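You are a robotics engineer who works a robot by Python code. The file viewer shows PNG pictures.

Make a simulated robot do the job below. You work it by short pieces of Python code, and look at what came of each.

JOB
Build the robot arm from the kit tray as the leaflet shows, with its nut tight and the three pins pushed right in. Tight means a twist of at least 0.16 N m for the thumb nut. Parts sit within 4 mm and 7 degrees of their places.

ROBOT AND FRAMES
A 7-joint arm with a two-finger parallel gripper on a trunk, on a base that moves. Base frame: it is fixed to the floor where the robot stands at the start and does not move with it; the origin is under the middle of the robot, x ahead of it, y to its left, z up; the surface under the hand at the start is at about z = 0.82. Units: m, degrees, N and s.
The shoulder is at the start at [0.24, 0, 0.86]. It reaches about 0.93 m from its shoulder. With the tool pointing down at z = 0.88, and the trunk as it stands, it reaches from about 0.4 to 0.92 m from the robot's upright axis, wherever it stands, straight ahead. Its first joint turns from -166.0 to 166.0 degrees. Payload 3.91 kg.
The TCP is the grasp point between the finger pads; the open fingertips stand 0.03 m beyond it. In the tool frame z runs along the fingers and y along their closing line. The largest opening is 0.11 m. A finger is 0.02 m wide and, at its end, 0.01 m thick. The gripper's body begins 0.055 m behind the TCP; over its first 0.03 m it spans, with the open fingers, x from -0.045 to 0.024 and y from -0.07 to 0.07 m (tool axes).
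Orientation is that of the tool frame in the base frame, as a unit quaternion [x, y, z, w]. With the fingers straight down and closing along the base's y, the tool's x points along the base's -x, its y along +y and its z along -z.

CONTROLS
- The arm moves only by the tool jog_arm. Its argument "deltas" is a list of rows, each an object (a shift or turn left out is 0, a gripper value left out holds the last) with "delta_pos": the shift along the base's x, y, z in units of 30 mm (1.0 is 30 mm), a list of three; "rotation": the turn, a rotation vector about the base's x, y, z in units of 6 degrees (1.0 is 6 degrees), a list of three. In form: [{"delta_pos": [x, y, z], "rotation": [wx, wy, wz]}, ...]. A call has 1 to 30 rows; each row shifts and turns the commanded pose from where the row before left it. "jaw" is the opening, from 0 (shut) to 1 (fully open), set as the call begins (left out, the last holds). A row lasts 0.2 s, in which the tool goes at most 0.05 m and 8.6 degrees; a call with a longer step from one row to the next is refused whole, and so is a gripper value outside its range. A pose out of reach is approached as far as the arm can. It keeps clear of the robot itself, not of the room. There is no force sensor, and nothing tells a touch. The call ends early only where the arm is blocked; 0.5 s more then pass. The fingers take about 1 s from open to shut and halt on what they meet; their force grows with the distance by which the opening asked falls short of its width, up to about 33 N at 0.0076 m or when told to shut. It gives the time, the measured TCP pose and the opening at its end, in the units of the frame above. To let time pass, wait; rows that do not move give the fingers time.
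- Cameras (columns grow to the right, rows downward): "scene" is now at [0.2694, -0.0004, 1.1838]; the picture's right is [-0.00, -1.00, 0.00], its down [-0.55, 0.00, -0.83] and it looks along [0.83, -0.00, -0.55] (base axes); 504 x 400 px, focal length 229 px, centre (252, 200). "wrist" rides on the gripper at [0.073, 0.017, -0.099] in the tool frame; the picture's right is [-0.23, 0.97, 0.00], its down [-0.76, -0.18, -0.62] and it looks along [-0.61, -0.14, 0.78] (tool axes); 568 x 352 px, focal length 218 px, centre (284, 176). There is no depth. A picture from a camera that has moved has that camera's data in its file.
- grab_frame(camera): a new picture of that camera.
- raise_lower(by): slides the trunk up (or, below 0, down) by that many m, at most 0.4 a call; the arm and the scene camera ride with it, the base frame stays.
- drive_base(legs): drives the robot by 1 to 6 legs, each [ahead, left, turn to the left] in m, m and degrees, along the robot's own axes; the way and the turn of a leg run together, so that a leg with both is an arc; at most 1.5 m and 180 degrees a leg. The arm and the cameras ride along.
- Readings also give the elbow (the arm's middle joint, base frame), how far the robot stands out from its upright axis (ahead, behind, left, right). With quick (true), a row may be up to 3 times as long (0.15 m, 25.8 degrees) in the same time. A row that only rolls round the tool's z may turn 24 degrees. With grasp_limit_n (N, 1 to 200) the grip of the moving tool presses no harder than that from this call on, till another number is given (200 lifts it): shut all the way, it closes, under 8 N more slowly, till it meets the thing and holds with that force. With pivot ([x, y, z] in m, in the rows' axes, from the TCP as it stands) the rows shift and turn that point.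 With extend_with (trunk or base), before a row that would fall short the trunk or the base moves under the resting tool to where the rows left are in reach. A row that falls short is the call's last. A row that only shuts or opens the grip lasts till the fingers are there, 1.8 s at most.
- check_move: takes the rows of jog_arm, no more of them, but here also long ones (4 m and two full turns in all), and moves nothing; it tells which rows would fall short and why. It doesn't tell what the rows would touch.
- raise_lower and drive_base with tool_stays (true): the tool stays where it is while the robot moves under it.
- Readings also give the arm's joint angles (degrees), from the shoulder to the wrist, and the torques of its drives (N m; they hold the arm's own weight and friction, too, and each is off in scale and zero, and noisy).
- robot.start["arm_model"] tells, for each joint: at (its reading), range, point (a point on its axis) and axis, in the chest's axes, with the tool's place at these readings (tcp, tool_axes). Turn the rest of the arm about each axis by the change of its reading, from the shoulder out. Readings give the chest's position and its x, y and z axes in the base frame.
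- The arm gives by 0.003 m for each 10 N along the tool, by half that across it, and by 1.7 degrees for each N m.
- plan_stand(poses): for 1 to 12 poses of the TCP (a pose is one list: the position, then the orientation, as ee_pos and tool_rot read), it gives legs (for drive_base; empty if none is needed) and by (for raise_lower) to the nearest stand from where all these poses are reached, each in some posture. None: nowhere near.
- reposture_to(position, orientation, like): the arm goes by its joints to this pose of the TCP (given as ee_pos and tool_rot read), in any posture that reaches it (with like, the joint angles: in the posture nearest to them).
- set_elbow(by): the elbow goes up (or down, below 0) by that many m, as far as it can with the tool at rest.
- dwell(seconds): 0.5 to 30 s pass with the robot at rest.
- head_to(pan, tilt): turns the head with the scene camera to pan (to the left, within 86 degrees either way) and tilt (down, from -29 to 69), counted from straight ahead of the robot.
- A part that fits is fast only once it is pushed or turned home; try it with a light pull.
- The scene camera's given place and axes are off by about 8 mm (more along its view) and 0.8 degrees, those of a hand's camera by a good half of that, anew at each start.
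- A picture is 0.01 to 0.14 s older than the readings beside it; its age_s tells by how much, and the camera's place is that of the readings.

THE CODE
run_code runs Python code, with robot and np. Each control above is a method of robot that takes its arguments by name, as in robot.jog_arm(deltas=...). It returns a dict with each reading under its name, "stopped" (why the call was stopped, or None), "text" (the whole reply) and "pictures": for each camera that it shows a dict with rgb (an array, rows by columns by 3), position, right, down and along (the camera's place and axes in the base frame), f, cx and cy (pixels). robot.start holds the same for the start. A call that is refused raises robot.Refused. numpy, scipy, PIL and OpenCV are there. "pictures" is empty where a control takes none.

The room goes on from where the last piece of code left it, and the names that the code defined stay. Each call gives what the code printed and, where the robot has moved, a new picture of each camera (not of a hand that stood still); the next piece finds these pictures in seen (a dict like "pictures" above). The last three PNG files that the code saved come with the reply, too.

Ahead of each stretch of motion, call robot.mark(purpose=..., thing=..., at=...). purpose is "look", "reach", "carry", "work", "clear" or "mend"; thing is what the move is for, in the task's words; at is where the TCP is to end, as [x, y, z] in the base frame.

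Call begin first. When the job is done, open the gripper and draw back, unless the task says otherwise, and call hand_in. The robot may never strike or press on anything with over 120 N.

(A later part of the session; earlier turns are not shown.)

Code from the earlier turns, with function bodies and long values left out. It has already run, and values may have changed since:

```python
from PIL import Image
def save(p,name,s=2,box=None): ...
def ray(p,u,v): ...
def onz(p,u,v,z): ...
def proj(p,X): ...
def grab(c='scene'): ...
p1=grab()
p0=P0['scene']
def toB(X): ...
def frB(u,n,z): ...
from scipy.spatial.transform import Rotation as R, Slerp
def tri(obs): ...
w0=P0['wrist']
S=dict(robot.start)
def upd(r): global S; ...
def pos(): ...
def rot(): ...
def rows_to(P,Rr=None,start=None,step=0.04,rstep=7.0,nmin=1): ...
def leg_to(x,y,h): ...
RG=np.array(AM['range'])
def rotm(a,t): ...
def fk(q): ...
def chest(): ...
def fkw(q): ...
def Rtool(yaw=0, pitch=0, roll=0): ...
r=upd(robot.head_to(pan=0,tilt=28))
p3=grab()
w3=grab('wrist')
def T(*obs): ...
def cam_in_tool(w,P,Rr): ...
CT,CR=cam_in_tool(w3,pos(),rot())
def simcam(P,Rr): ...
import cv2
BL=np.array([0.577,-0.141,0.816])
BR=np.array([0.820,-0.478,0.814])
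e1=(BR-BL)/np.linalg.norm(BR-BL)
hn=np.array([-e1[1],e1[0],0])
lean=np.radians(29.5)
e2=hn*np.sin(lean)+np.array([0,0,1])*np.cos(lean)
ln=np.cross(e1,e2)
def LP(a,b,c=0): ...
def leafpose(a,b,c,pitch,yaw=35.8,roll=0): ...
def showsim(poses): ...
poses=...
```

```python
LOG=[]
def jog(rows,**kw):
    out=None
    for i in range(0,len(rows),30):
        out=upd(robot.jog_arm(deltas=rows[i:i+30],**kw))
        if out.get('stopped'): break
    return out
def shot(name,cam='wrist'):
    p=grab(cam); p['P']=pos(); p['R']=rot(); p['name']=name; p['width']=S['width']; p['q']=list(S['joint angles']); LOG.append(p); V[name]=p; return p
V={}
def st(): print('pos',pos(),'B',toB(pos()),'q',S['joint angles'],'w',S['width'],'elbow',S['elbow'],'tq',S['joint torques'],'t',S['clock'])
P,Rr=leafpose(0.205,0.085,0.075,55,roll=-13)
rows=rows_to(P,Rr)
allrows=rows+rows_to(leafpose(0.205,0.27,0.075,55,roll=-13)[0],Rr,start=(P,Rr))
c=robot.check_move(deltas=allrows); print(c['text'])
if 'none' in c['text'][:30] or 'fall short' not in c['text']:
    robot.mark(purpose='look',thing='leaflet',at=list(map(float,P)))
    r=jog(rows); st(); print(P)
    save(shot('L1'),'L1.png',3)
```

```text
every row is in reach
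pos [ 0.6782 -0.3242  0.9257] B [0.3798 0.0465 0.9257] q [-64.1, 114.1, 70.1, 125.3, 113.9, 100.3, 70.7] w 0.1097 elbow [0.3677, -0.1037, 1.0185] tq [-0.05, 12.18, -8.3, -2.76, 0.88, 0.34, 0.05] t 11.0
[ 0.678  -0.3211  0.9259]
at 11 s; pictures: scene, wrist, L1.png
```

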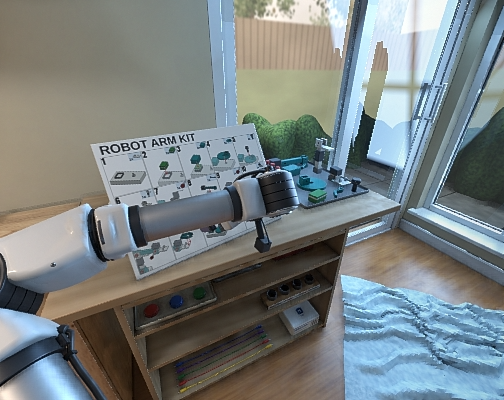

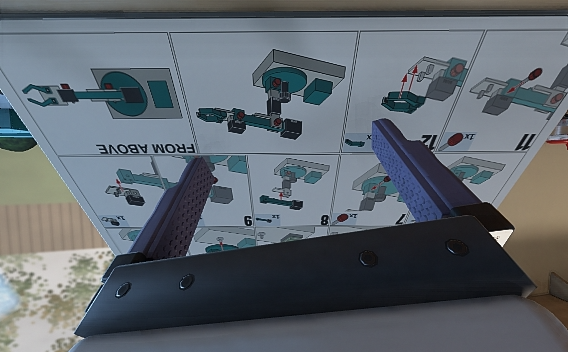

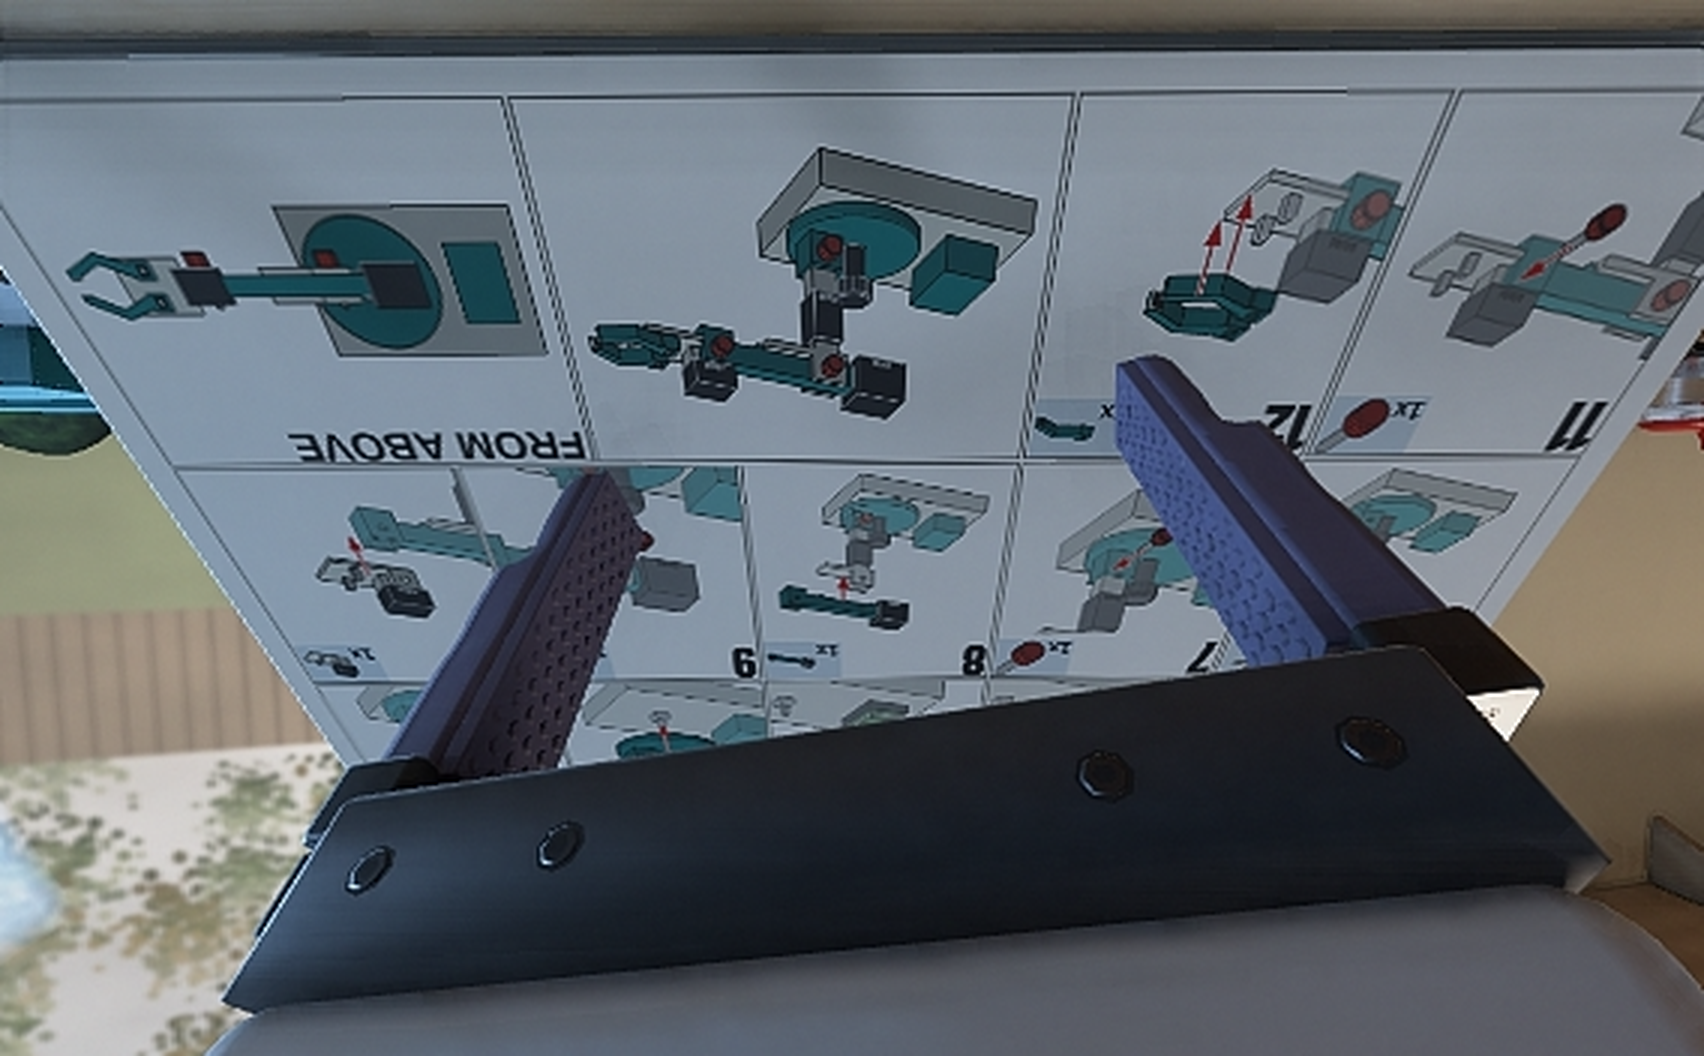

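```python
def rect(p,a0,a1,b0,b1,s=4000):
    A,B=np.meshgrid(np.arange(a0,a1,1/s),np.arange(b1,b0,-1/s))
    X=BL+A[...,None]*e1+B[...,None]*e2
    uv=proj(p,X).astype(np.float32)
    im=cv2.remap(p['rgb'],uv[...,0],uv[...,1],cv2.INTER_LANCZOS4)
    return np.clip(im.astype(float)*1.45,0,255).astype(np.uint8)
ps1=shot('S_L1','scene')
P,Rr=leafpose(0.205,0.18,0.075,55,roll=-13)
robot.mark(purpose='look',thing='leaflet',at=list(map(float,P)))
jog(rows_to(P,Rr)); st(); print(P); shot('L2'); shot('S_L2','scene')
P,Rr=leafpose(0.205,0.27,0.075,55,roll=-13)
robot.mark(purpose='look',thing='leaflet',at=list(map(float,P)))
jog(rows_to(P,Rr)); st(); print(P); shot('L3'); shot('S_L3','scene')
Image.fromarray(rect(V['L3'],-0.01,0.43,0.16,0.30)).save('r3.png')
Image.fromarray(rect(V['L2'],-0.01,0.43,0.07,0.21)).save('r2.png')
Image.fromarray(rect(V['L1'],-0.01,0.43,-0.01,0.12)).save('r1.png')
```

```text
pos [ 0.716  -0.291   1.0074] B [0.3658 0.0948 1.0074] q [-64.0, 117.4, 65.3, 110.6, 110.8, 97.8, 84.4] w 0.1097 elbow [0.3627, -0.1133, 1.0404] tq [-0.65, 13.1, -7.98, -3.13, 1.07, -0.04, 0.07] t 12.0
[ 0.7159 -0.2938  1.0086]
pos [ 0.7512 -0.2683  1.087 ] B [0.3601 0.1363 1.087 ] q [-58.5, 119.9, 62.2, 93.2, 111.4, 99.0, 98.1] w 0.1097 elbow [0.3819, -0.1372, 1.0529] tq [-0.44, 14.04, -8.26, -2.48, 1.02, -0.26, 0.13] t 13.1
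[ 0.7519 -0.2678  1.0869]
at 13 s; pictures: scene, wrist, r3.png, r2.png, r1.png
```

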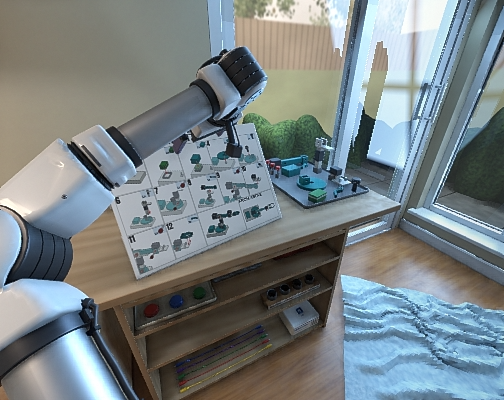

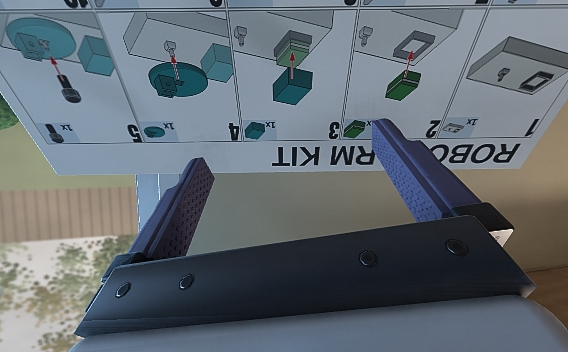

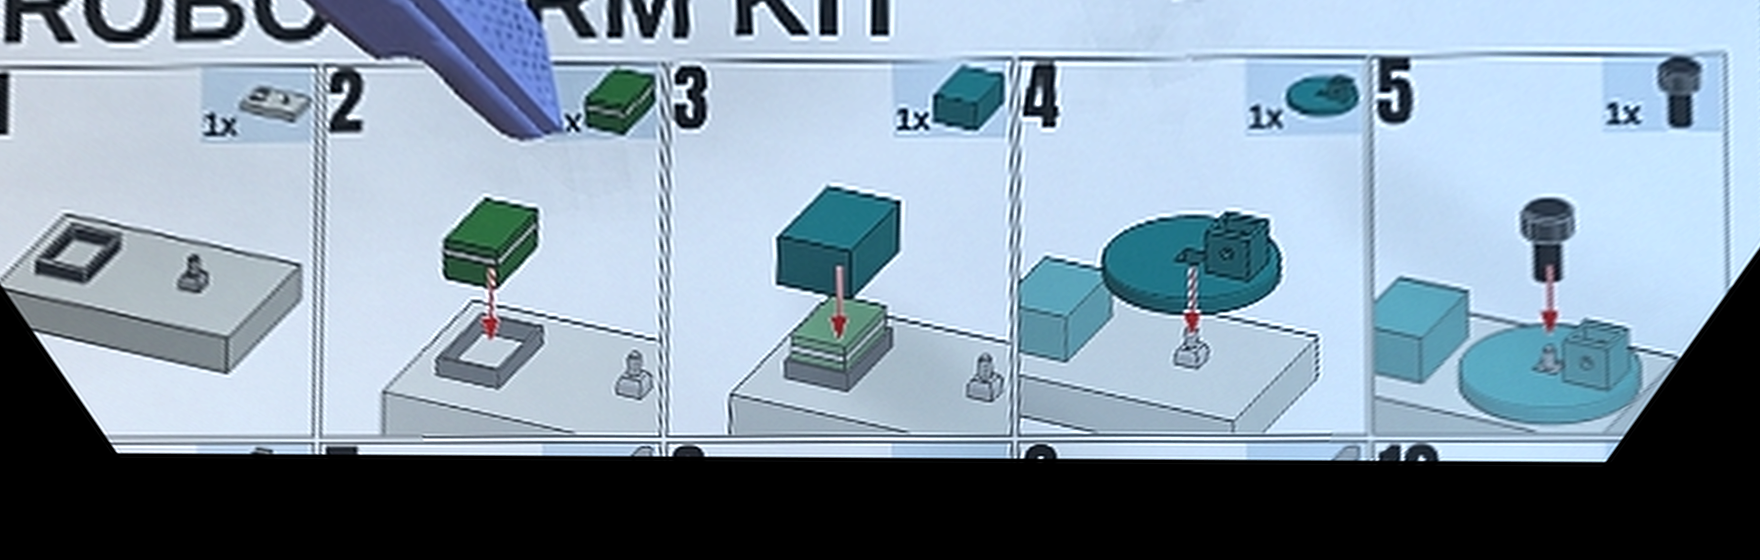

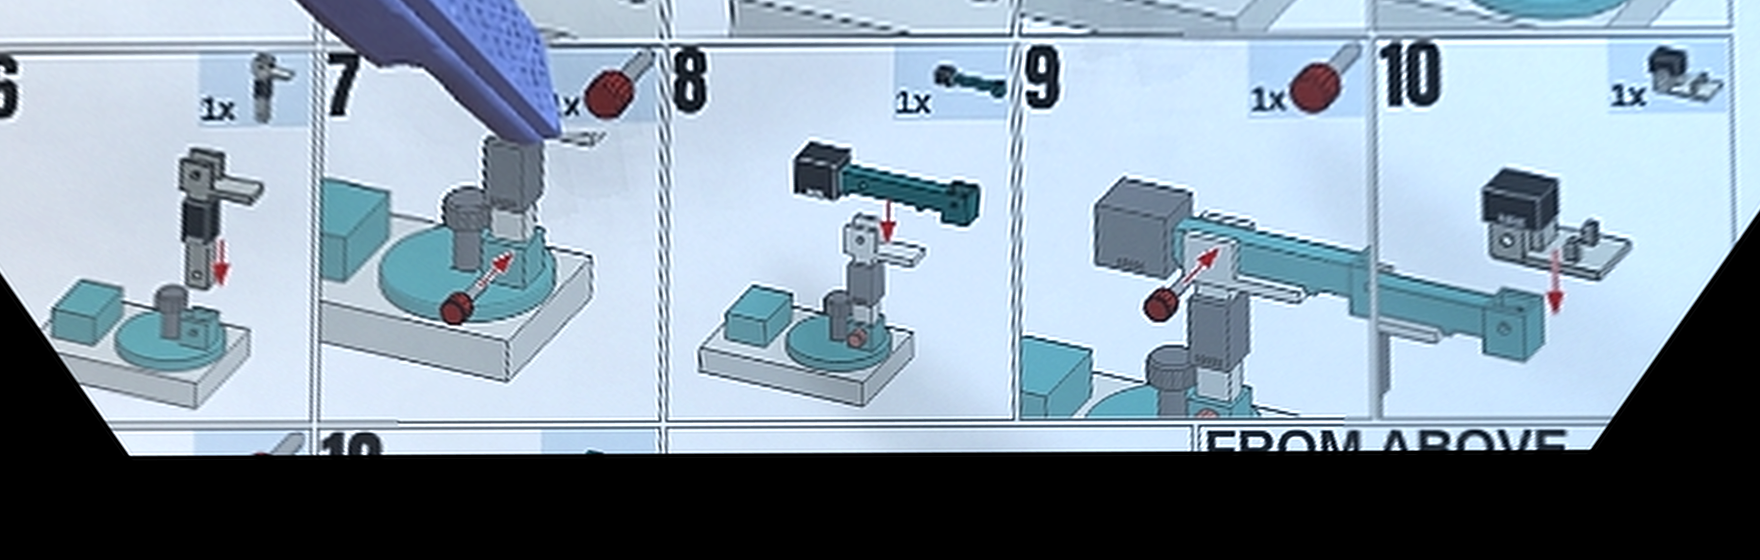

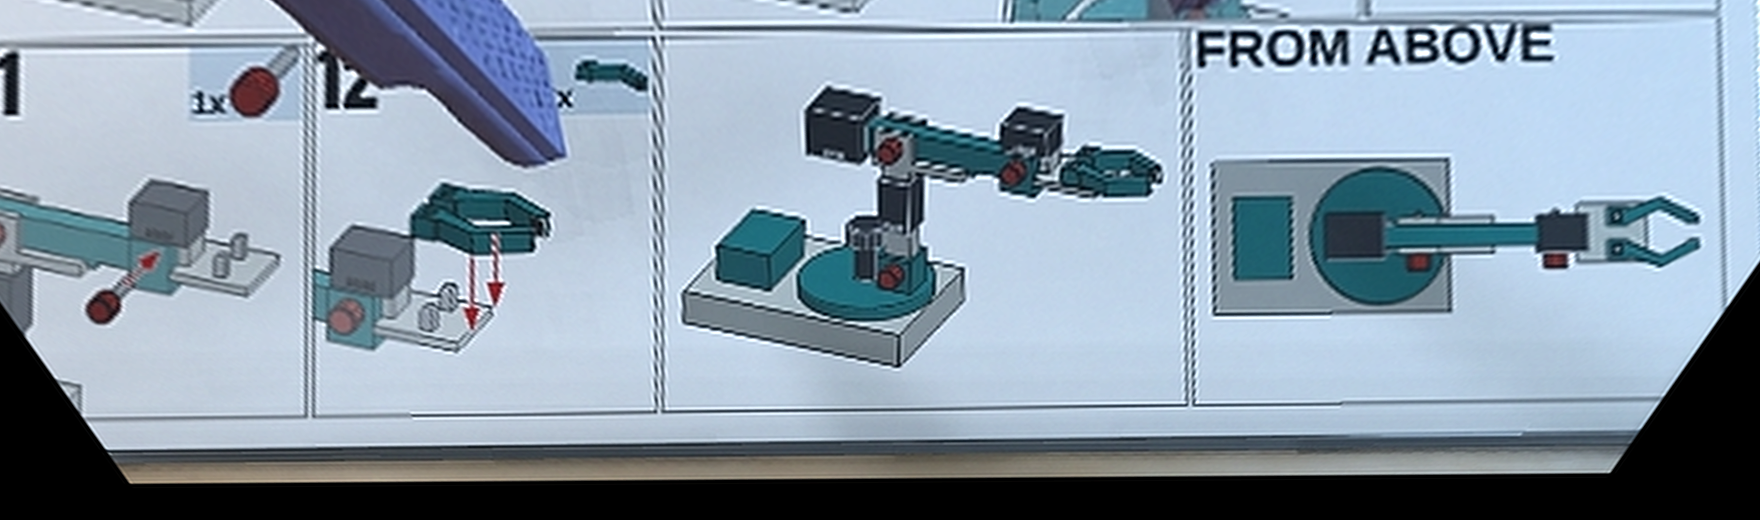

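```python
Image.fromarray(np.hstack([rect(V['L1'],0.07,0.155,0.02,0.105,9000),rect(V['L1'],0.155,0.28,0.02,0.105,9000)])).save('r1.png')
Image.fromarray(np.hstack([rect(V['L1'],0.285,0.42,0.02,0.105,9000),rect(V['L2'],0.335,0.42,0.115,0.20,9000)])).save('r2.png')
Image.fromarray(np.hstack([rect(V['L3'],0.24,0.42,0.19,0.275,9000)])).save('r3.png')
```

```text
at 13 s; pictures: r1.png, r2.png, r3.png
```

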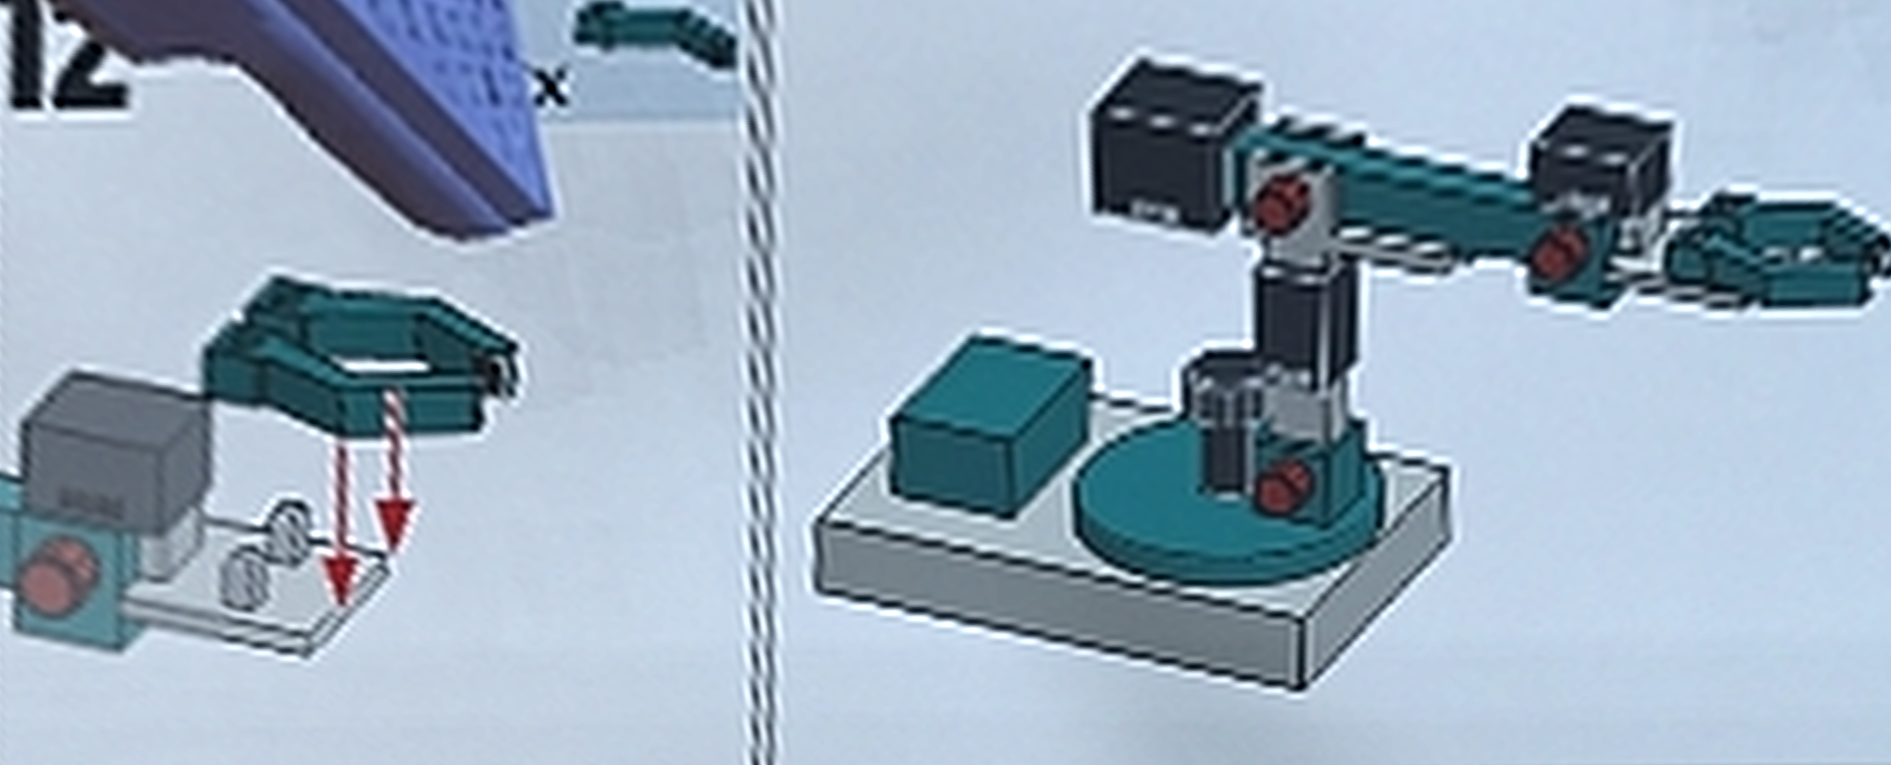

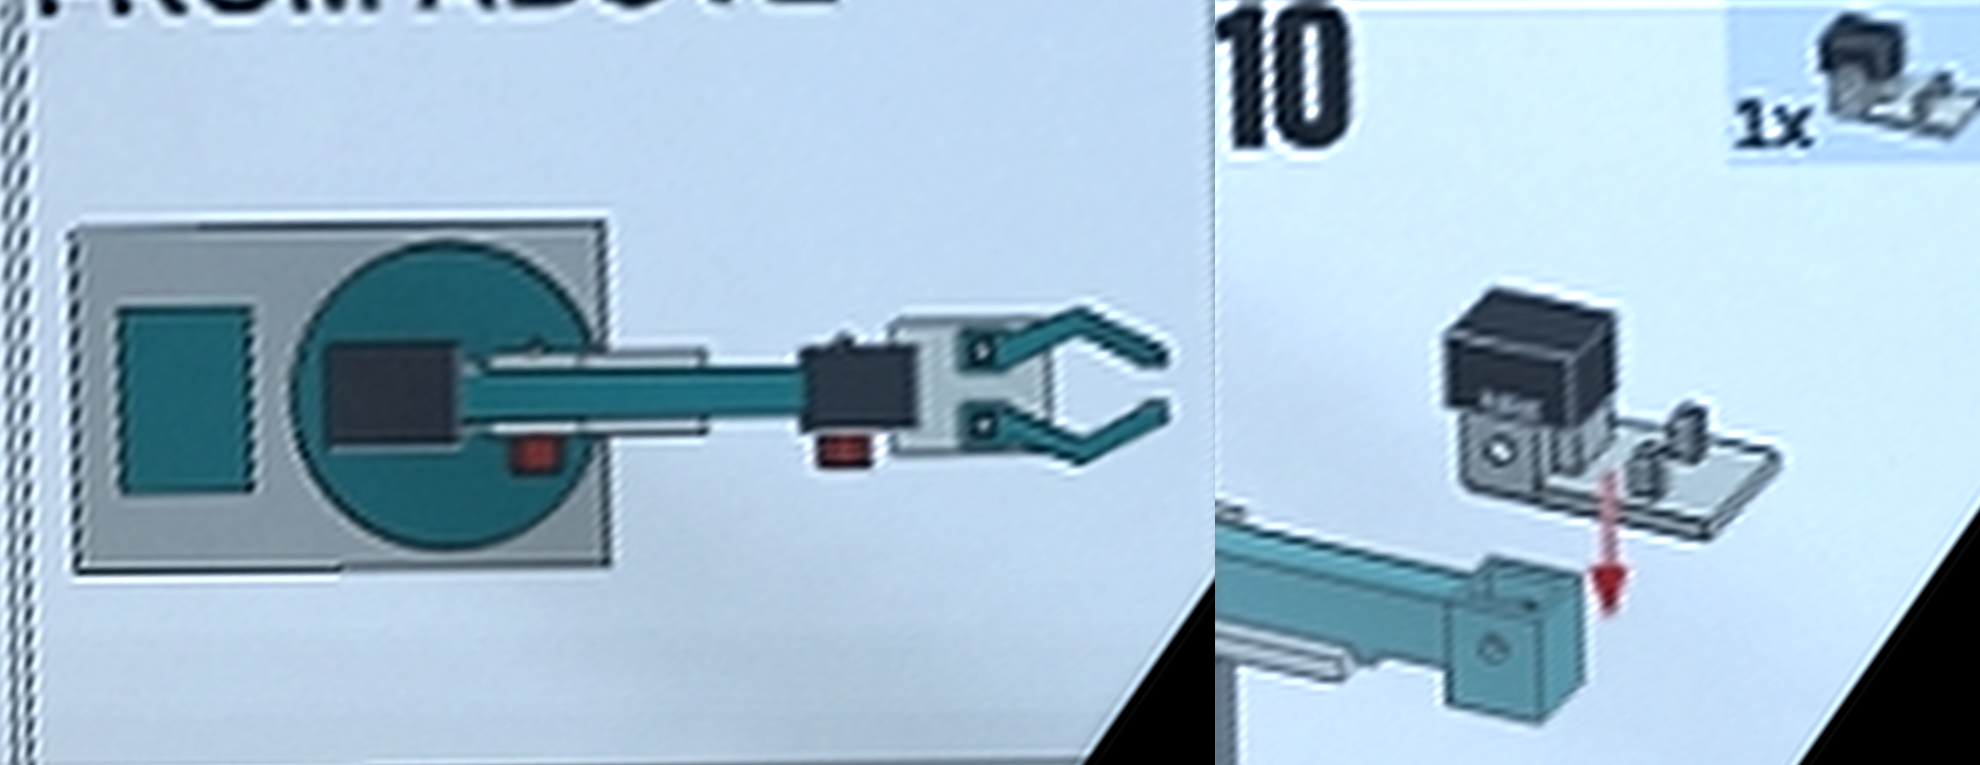

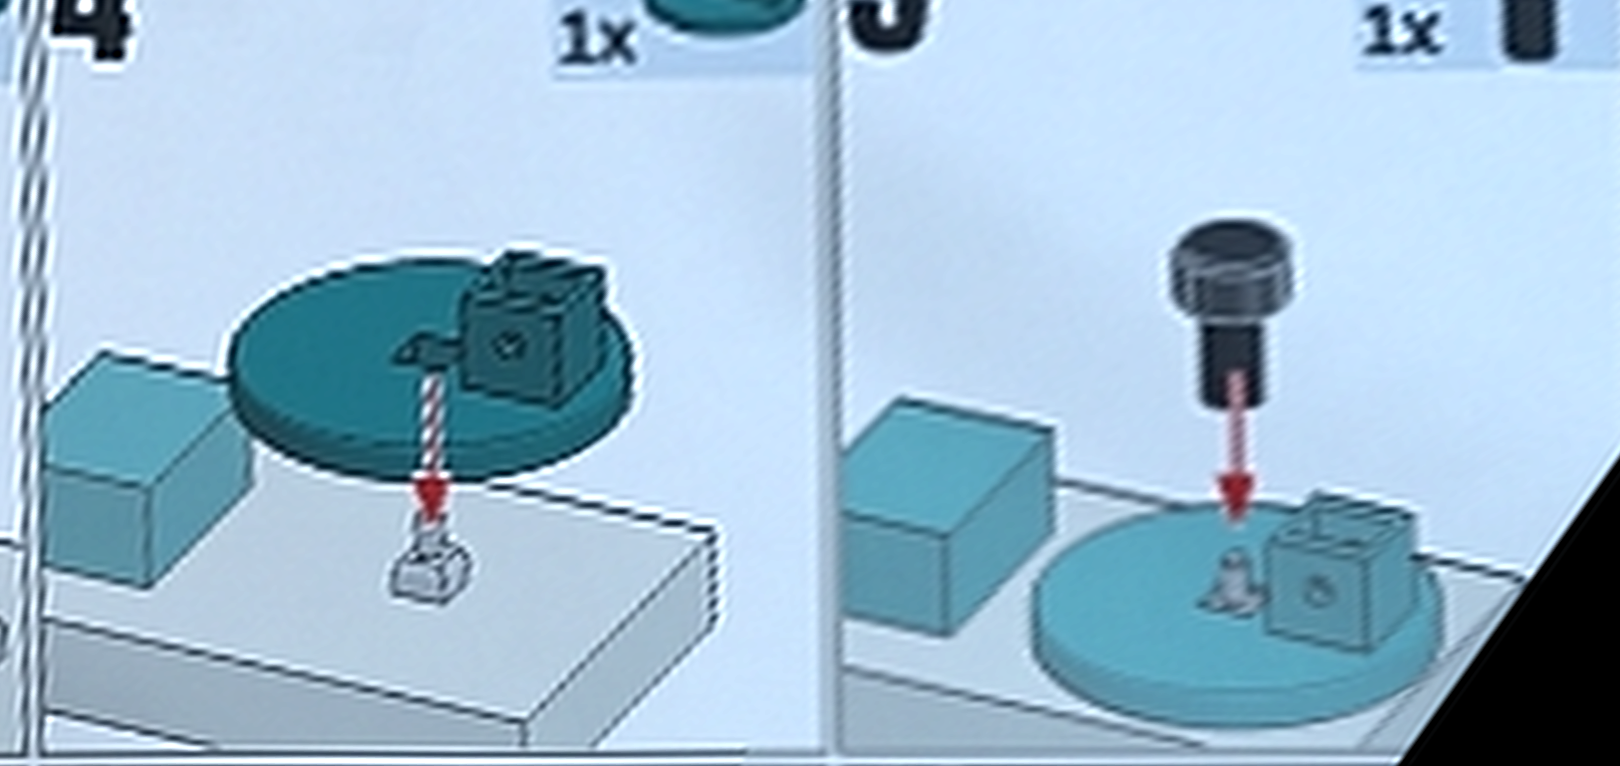

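```python
for k in ('L1','L2','L3'):
    ct,cr=cam_in_tool(V[k],V[k]['P'],V[k]['R']); print(k,ct,R.from_matrix(CR.T@cr).as_rotvec(degrees=True),V[k]['R'].as_quat(),V[k]['position'])
    q=V[k]['q']; p,Rm,_=fkw(q); print('   fk',p-V[k]['P'],R.from_matrix(V[k]['R'].as_matrix().T@Rm).as_rotvec(degrees=True))
ct,cr=cam_in_tool(w0,np.array(robot.start['ee_pos']),R.from_quat(robot.start['tool_rot']));print(ct,R.from_matrix(CR.T@cr).as_rotvec(degrees=True))
print(S['text'])
w=grab('wrist'); print(w['position'],w['along'],V['L3']['along'], np.abs(w['rgb'].astype(int)-V['L3']['rgb']).mean())
print('wall',toB(onz(p3,1195/3,688/3,0)),toB(onz(p3,1045/3,738/3,0)),toB(onz(p3,1505/3,865/3,0)))
print('cloth',toB(onz(p3,1024/3,824/3,0)),toB(onz(p3,1034/3,1199/3,0)),toB(onz(w3,224,68,0)),toB(onz(w3,0,54,0)))
save(V['S_L3'],'a.png',8,(250,125,380,220))
save(V['L2'],'b.png',3)
```

```text
L1 [ 0.0723  0.0182 -0.0992] [ 0.0881 -0.0654  0.0334] [-0.3681  0.8063  0.09    0.4542] [ 0.5769 -0.3958  0.9212]
   fk [-0.001   0.0023 -0.0017] [-0.0343 -0.033  -0.0118]
L2 [ 0.0724  0.0159 -0.1   ] [ 0.0386 -0.1822  0.0095] [-0.3681  0.8073  0.091   0.4522] [ 0.6158 -0.3647  1.0042]
   fk [-0.      0.0001 -0.0013] [0.1359 0.0515 0.0137]
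L3 [ 0.0732  0.0159 -0.1002] [-0.0603 -0.0891  0.2063] [-0.3652  0.8095  0.0931  0.4503] [ 0.6502 -0.3421  1.0837]
   fk [-0.0002  0.0002  0.0008] [-0.0436 -0.0587 -0.0706]
[ 0.0714  0.0164 -0.0992] [-0.0521 -0.1938  0.1113]
clock: 13.1
ee_pos: [0.7512, -0.2683, 1.087]
tool_rot: [-0.365, 0.809, 0.093, 0.45]
width: 0.1097
joint angles: [-58.5, 119.9, 62.2, 93.2, 111.4, 99.0, 98.1]
joint torques: [-0.44, 14.04, -8.26, -2.48, 1.02, -0.26, 0.13]
elbow: [0.3819, -0.1372, 1.0529]
joints allow a turn about the tool's z of: [70.0, -280.0]
trunk travel left (down, up): [-0.375, 0.307]
robot x, y, heading: [-0.0484, -0.3781, -0.4]
stands out: [0.863, 0.34, 0.34, 0.34]
chest position: [0.0945, -0.3794, 0.8585]
chest axes: [[1.0, -0.0049, 0.0], [0.0049, 1.0, -0.0001], [0.0, 0.0001, 1.0]]
head pan, tilt: [-0.1, 28.1]
[ 0.6502 -0.3421  1.0837] [0.8113 0.5817 0.0586] [0.8113 0.5817 0.0586] 3.2164492637644044
wall [2.1423 0.5717 0.    ] [1.5638 0.5928 0.    ] [ 2.1318 -0.143   0.    ]
cloth [1.2878 0.3874 0.    ] [ 0.7872 -0.142   0.    ] [ 0.7468 -0.2088  0.    ] [ 1.4886 -0.8726  0.    ]
at 13 s; pictures: a.png, b.png
```

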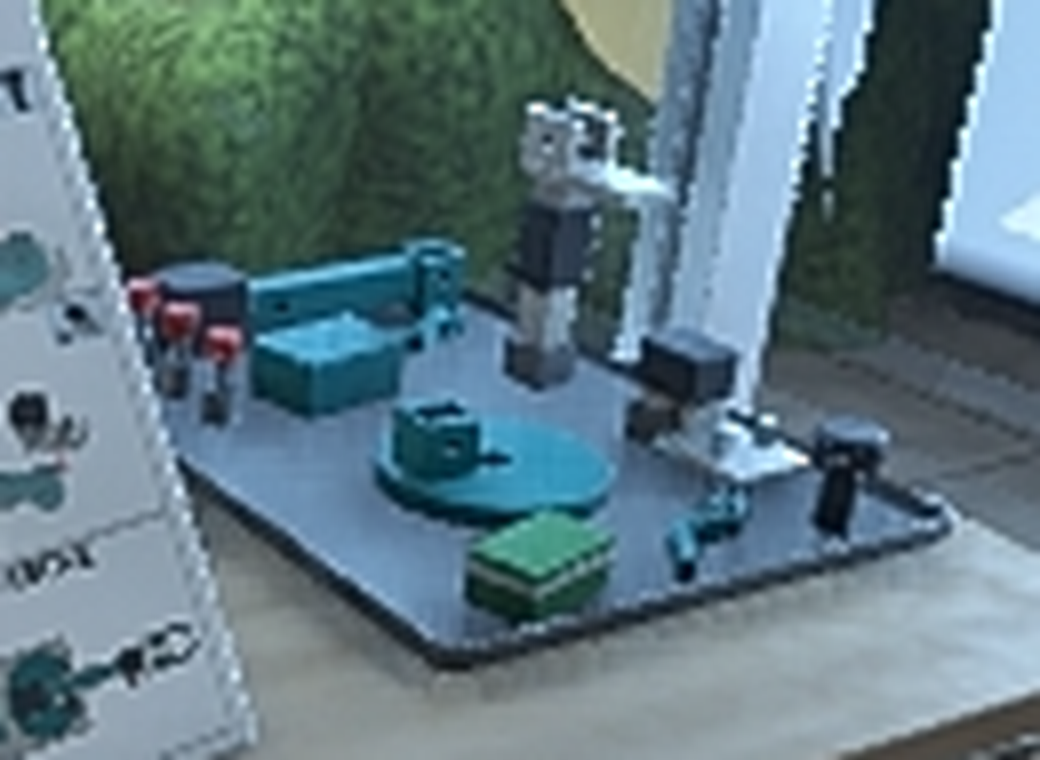

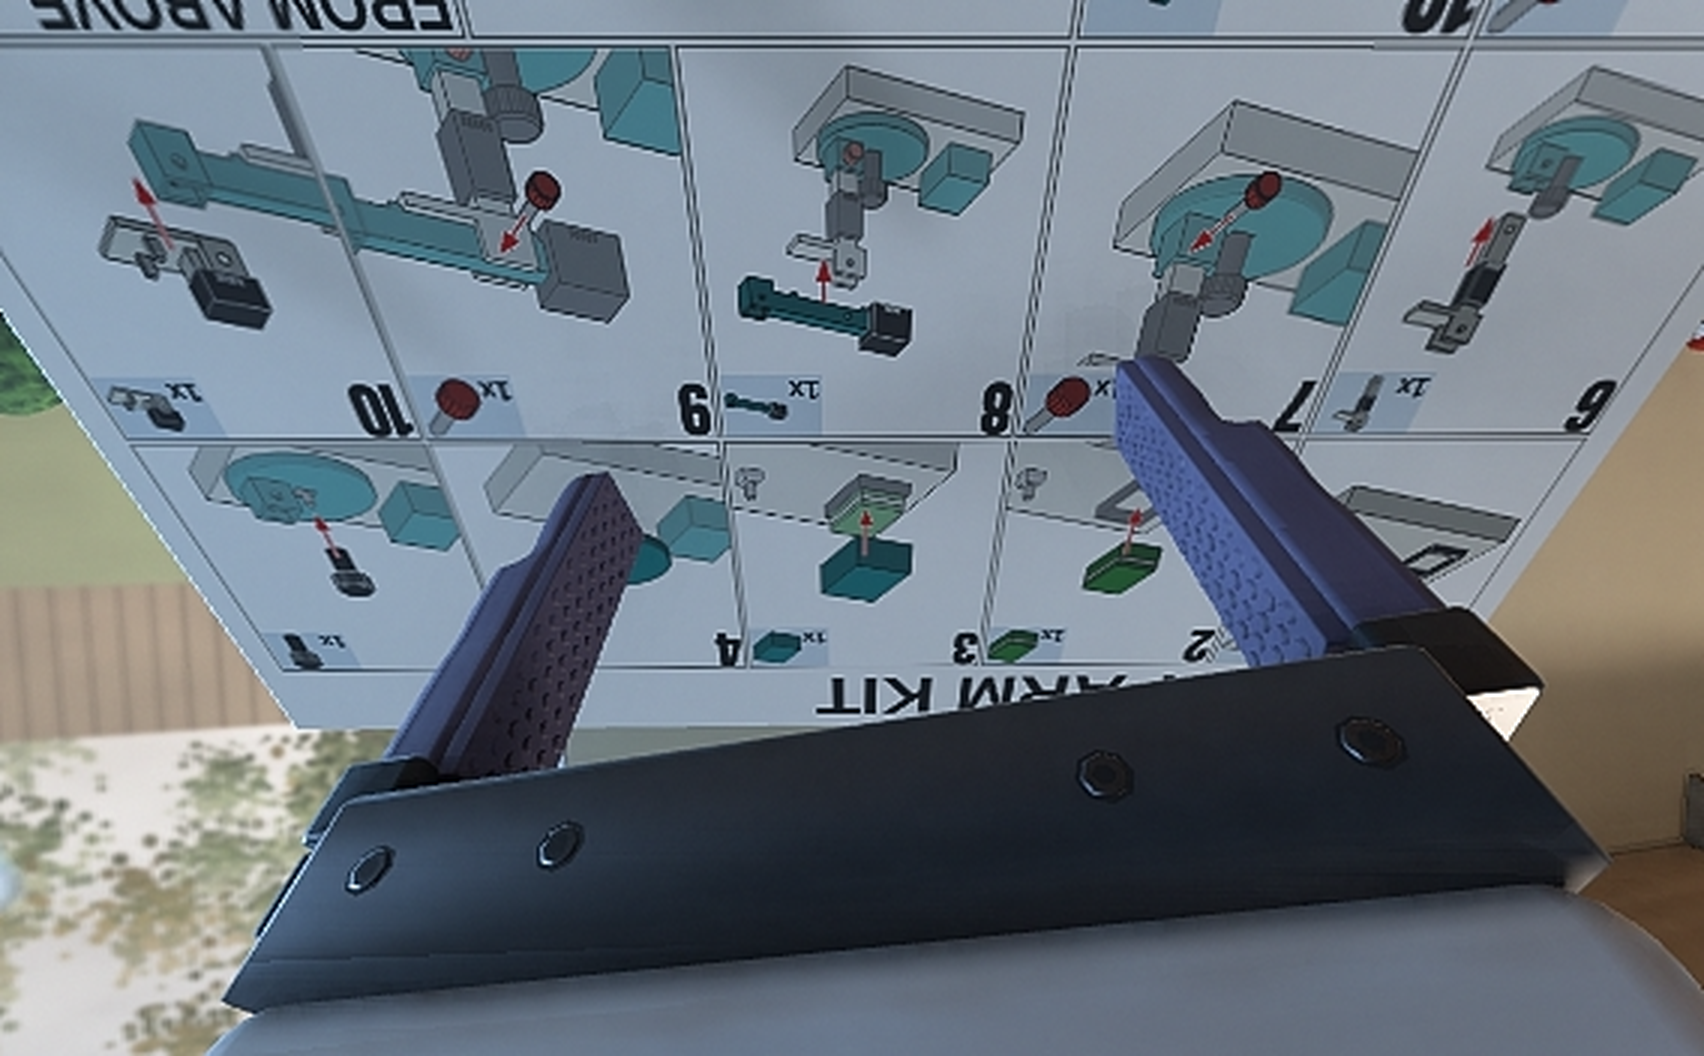

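```python
from scipy.optimize import least_squares
def ik(P,Rr,c,A,q0,j2=118,wj=0.002):
    Pl=A.T@(np.asarray(P)-c); Rl=A.T@Rr.as_matrix()
    def f(q):
        p,Rm,pts,_=fk(q)
        return np.r_[(p-Pl)*100,R.from_matrix(Rm@Rl.T).as_rotvec()*20,(q[1]-j2)*wj]
    lo=RG[:,0].copy();hi=RG[:,1].copy();lo[6]=-400;hi[6]=400
    s=least_squares(f,np.clip(q0,lo+.1,hi-.1),bounds=(lo,hi))
    return s.x,np.linalg.norm(s.fun[:6])
def stand(u,n,h,z=1.166):
    A=rotm(np.array([0,0,1.]),np.radians(h)); return frB(u,n,z)+A@np.array([0.14,0,0]),A
def leafdist(X):
    d=X-BL; a=np.clip(d@e1,0,0.42); b=np.clip(d@e2,0,0.30)
    return np.linalg.norm(X-(BL+a[...,None]*e1+b[...,None]*e2),axis=-1)
def armclear(q,c,A):
    p,Rm,pts,_=fk(q); pts=c+pts@A.T
    segs=[(pts[1],pts[3]),(pts[3],pts[5]),(pts[5],c+A@(p-0.08*Rm[:,2]))]
    return [round(float(leafdist(a+np.linspace(0,1,30)[:,None]*(b-a)).min()),3) for a,b in segs]
for stn in ((0.39,-0.27,10),(0.39,-0.25,5)):
  c,A=stand(*stn); print(stn,toB(c+A@[0.1,0,0]))
  for nm,(u,n,z,yaw) in dict(hover=(0.8,0.18,1.1,25),board=(0.73,0.17,0.85,25),col=(0.93,0.42,0.95,25),colup=(0.93,0.42,1.1,25),fore=(0.8,0.52,0.86,25),mid=(0.6,0.42,1.13,25),frame=(0.14,0.47,0.87,13),nut=(0.24,0.43,0.9,13),nut2=(0.24,0.43,0.9,193),pin3=(0.39,0.33,0.98,193),high=(0.27,0.42,1.12,13)).items():
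    q,e=ik(frB(u,n,z),Rtool(yaw),c,A,[0,118,120,80,0,60,60-(yaw-25)*1.0])
    print('  ',nm,np.round(q),round(e,3),armclear(q,c,A),toB(c+A@fk(q)[2][3]))
```

```text
(0.39, -0.27, 10) [ 0.4525 -0.0383  1.166 ]
   hover [-21. 118.  84. 118.  62.  82.  69.] 0.0 [0.209, 0.252, 0.276] [0.4539 0.2798 1.3382]
   board [-10. 118. 129. 131.  90.  44.  54.] 0.0 [0.199, 0.126, 0.158] [0.5078 0.2864 1.3156]
   col [ 16. 114. 147.  59.  34.  64. 118.] 0.0 [0.202, 0.229, 0.408] [0.6425 0.2446 1.2874]
   colup [  9. 118. 123.  53.  48.  84. 114.] 0.0 [0.217, 0.249, 0.422] [0.6114 0.2489 1.318 ]
   fore [  1. 106. 147.  57.  38.  58. 131.] 0.0 [0.148, 0.161, 0.36] [0.5718 0.2963 1.2347]
   mid [-52. 118.  87. 102.  62.  87. 116.] 0.0 [0.212, 0.262, 0.217] [0.2888 0.2355 1.3366]
   frame [-67. 115. 147.  78.  41.  49. 199.] 0.0 [0.195, 0.171, 0.288] [0.1977 0.1858 1.2914]
   nut [-77. 118. 128. 100.  62.  52. 174.] 0.0 [0.222, 0.164, 0.23] [0.1773 0.1426 1.3157]
   nut2 [-77. 118. 129. 100.  62.  52.  -6.] 0.0 [0.222, 0.164, 0.23] [0.1774 0.1427 1.3157]
   pin3 [-87. 118. 101. 129.  73.  65. -38.] 0.0 [0.246, 0.15, 0.104] [0.1576 0.0932 1.3291]
   high [-90. 118.  90. 100.  62.  86. 169.] 0.0 [0.254, 0.255, 0.248] [0.1544 0.0772 1.3352]
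(0.39, -0.25, 5) [ 0.4725 -0.0246  1.166 ]
   hover [-29. 118.  82. 122.  62.  82.  67.] 0.0 [0.205, 0.253, 0.276] [0.4579 0.2925 1.3395]
   board [-17. 118. 128. 135.  94.  44.  50.] 0.0 [0.194, 0.126, 0.158] [0.5167 0.3017 1.3157]
   col [  8. 118. 146.  67.  34.  60. 116.] 0.0 [0.209, 0.249, 0.408] [0.6448 0.2594 1.3092]
   colup [ -3. 118. 114.  62.  54.  84. 109.] 0.0 [0.208, 0.251, 0.422] [0.5983 0.2765 1.3222]
   fore [ -6. 109. 147.  66.  40.  54. 129.] 0.0 [0.159, 0.182, 0.36] [0.5737 0.3111 1.2549]
   mid [-62. 118.  85. 105.  62.  87. 116.] 0.0 [0.21, 0.263, 0.217] [0.2888 0.2355 1.3376]
   frame [-74. 115. 147.  78.  41.  49. 201.] 0.0 [0.194, 0.171, 0.288] [0.2088 0.1886 1.2919]
   nut [-85. 118. 128. 101.  63.  52. 176.] 0.0 [0.222, 0.163, 0.23] [0.1877 0.1406 1.3159]
   nut2 [-85. 118. 128. 101.  63.  52.  -4.] 0.0 [0.222, 0.163, 0.23] [0.1878 0.1408 1.3159]
   pin3 [-97. 118. 100. 131.  74.  65. -36.] 0.0 [0.247, 0.149, 0.104] [0.1683 0.0833 1.3295]
   high [-99. 118.  89. 101.  62.  86. 171.] 0.0 [0.253, 0.255, 0.248] [0.1681 0.0729 1.3355]
at 13 s; pictures: none, as the robot has not moved
```

```python
STN=(0.39,-0.26,22)
c,A=stand(*STN,z=1.16)
Ph=frB(0.88,0.30,1.11); Rh=Rtool(110)
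qh,e=ik(Ph,Rh,c,A,[0,118,120,80,40,60,0]); print(qh,e,armclear(qh,c,A))
robot.mark(purpose='reach',thing='green board in the kit tray',at=list(map(float,Ph)))
r=upd(robot.raise_lower(by=0.30)); st(); print(S['chest position'])
p,Rm,pts=fkw(qh); print(toB(p))
r=upd(robot.reposture_to(position=list(p),orientation=list(R.from_matrix(Rm).as_quat()),like=list(qh))); st(); print(S['chest position'],S['trunk travel left (down, up)'])
shot('W4');shot('S4','scene')
```

```text
[ 11.7831 118.      99.8961  80.4763  60.7051  85.8704   3.2888] 1.3575367866032834e-12 [0.197, 0.249, 0.346]
pos [ 0.7516 -0.2687  1.3861] B [0.3607 0.1365 1.3861] q [-58.2, 119.2, 61.8, 93.5, 112.2, 99.5, 98.2] w 0.1097 elbow [0.3825, -0.1383, 1.3517] tq [-0.32, 14.97, -8.62, -2.57, 0.85, -0.09, 0.1] t 17.1
[0.0942, -0.3809, 1.159]
[ 0.7891 -0.3006  1.1089]
pos [ 0.5373 -0.8425  1.1085] B [ 0.7894 -0.301   1.1085] q [11.6, 113.6, 94.8, 80.2, 66.0, 89.8, 1.2] w 0.1097 elbow [0.5113, -0.4837, 1.3021] tq [-0.44, 17.75, -9.17, -2.1, 0.1, 0.07, 0.11] t 20.2
[0.0942, -0.3802, 1.1584] [-0.675, 0.007]
at 20 s; pictures: scene, wrist
```

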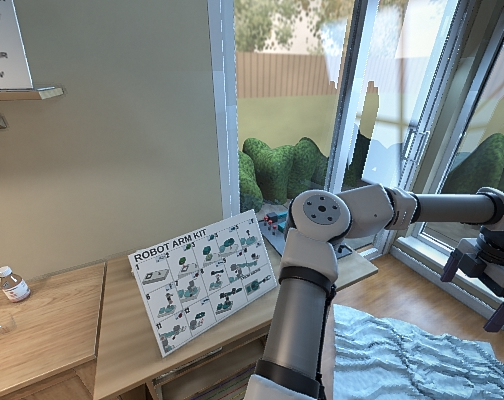

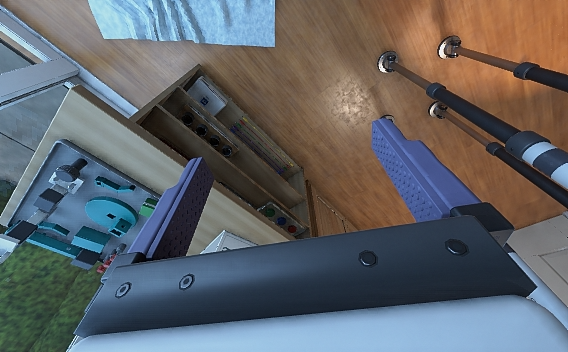

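```python
w=V['W4']
for uv in ((388,62),(449,47),(437,110),(388,120)): print(onz(w,*uv,0.02))
print(S['robot x, y, heading'],S['stands out'])
print('cloth',toB(onz(w,275,46,0)))
save(w,'a.png',3)
```

```text
[ 0.0897 -0.5548  0.02  ]
[-0.1865 -0.5461  0.02  ]
[-0.1811 -0.2291  0.02  ]
[ 0.0822 -0.2388  0.02  ]
[-0.0484, -0.3781, -0.4] [0.656, 0.34, 0.34, 0.561]
cloth [ 0.7472 -0.2043  0.    ]
at 20 s; pictures: a.png
```

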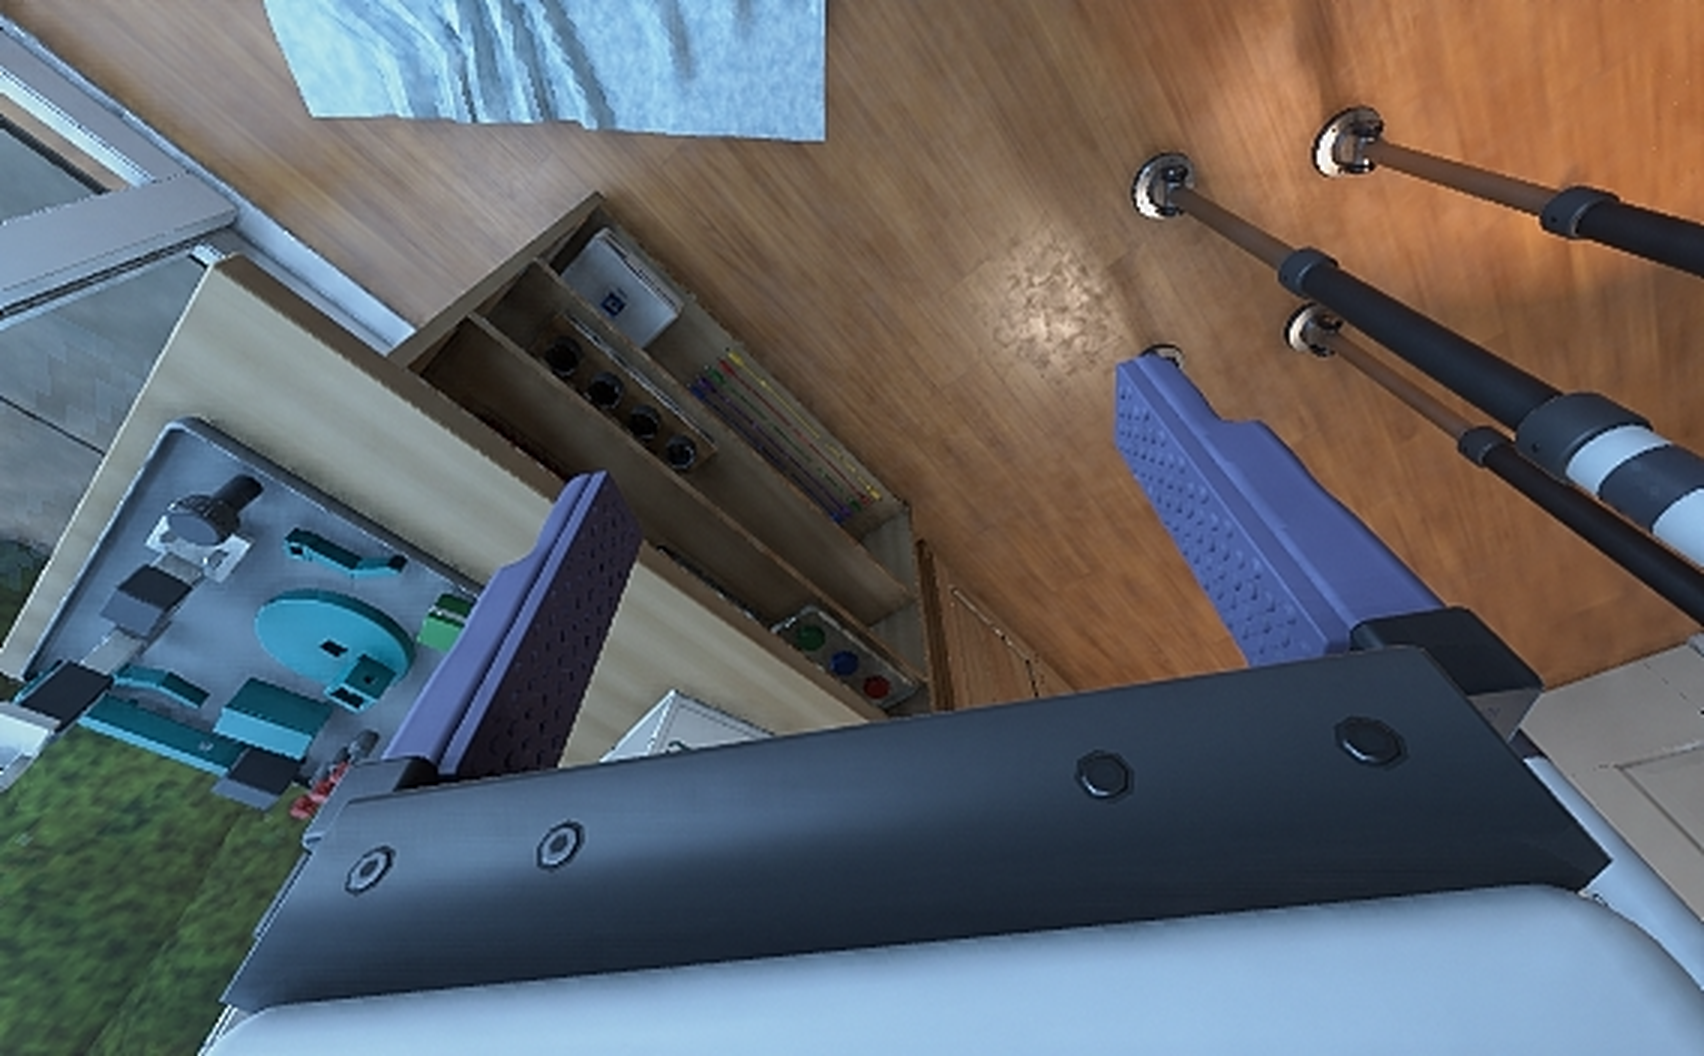

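```python
def shotN(name,cam='wrist',n=4):
    p=shot(name,cam); acc=p['rgb'].astype(float)
    for i in range(n-1): acc+=grab(cam)['rgb']
    p['rgb']=np.clip(acc/n+0.5,0,255).astype(np.uint8); p['f32']=(acc/n).astype(np.float32)
    p['chest']=chest()
    return p
t0=S['clock']
r=upd(robot.drive_base(legs=[leg_to(*frB(0.44,-0.45,0)[:2],22)])); st(); print(S['clock']-t0,S['robot x, y, heading'],toB([*S['robot x, y, heading'][:2],0]))
save(shotN('W5'),'a.png',3)
t0=S['clock']
r=upd(robot.drive_base(legs=[leg_to(*frB(0.44,-0.365,0)[:2],22)])); st(); print(S['clock']-t0,S['robot x, y, heading'],toB([*S['robot x, y, heading'][:2],0]))
save(shotN('W6'),'b.png',3)
```

```text
pos [ 0.9725 -0.7834  1.1076] B [0.9205 0.1182 1.1076] q [11.5, 113.7, 94.7, 80.3, 66.0, 89.8, 1.2] w 0.1097 elbow [0.8086, -0.4629, 1.2994] tq [-0.02, 18.3, -8.85, -2.68, 0.05, 0.19, 0.17] t 23.2
3.0 [0.2562, -0.5851, 22.7] [ 0.437  -0.4463  0.    ]
pos [ 1.0449 -0.7595  1.1078] B [0.9295 0.1939 1.1078] q [11.5, 113.7, 94.7, 80.3, 66.0, 89.8, 1.2] w 0.1097 elbow [0.8861, -0.4352, 1.3028] tq [-0.04, 17.79, -8.82, -2.55, -0.01, 0.16, 0.12] t 24.6
1.4000000000000021 [0.3293, -0.5511, 21.9] [ 0.4373 -0.3657  0.    ]
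at 25 s; pictures: scene, wrist, a.png, b.png
```

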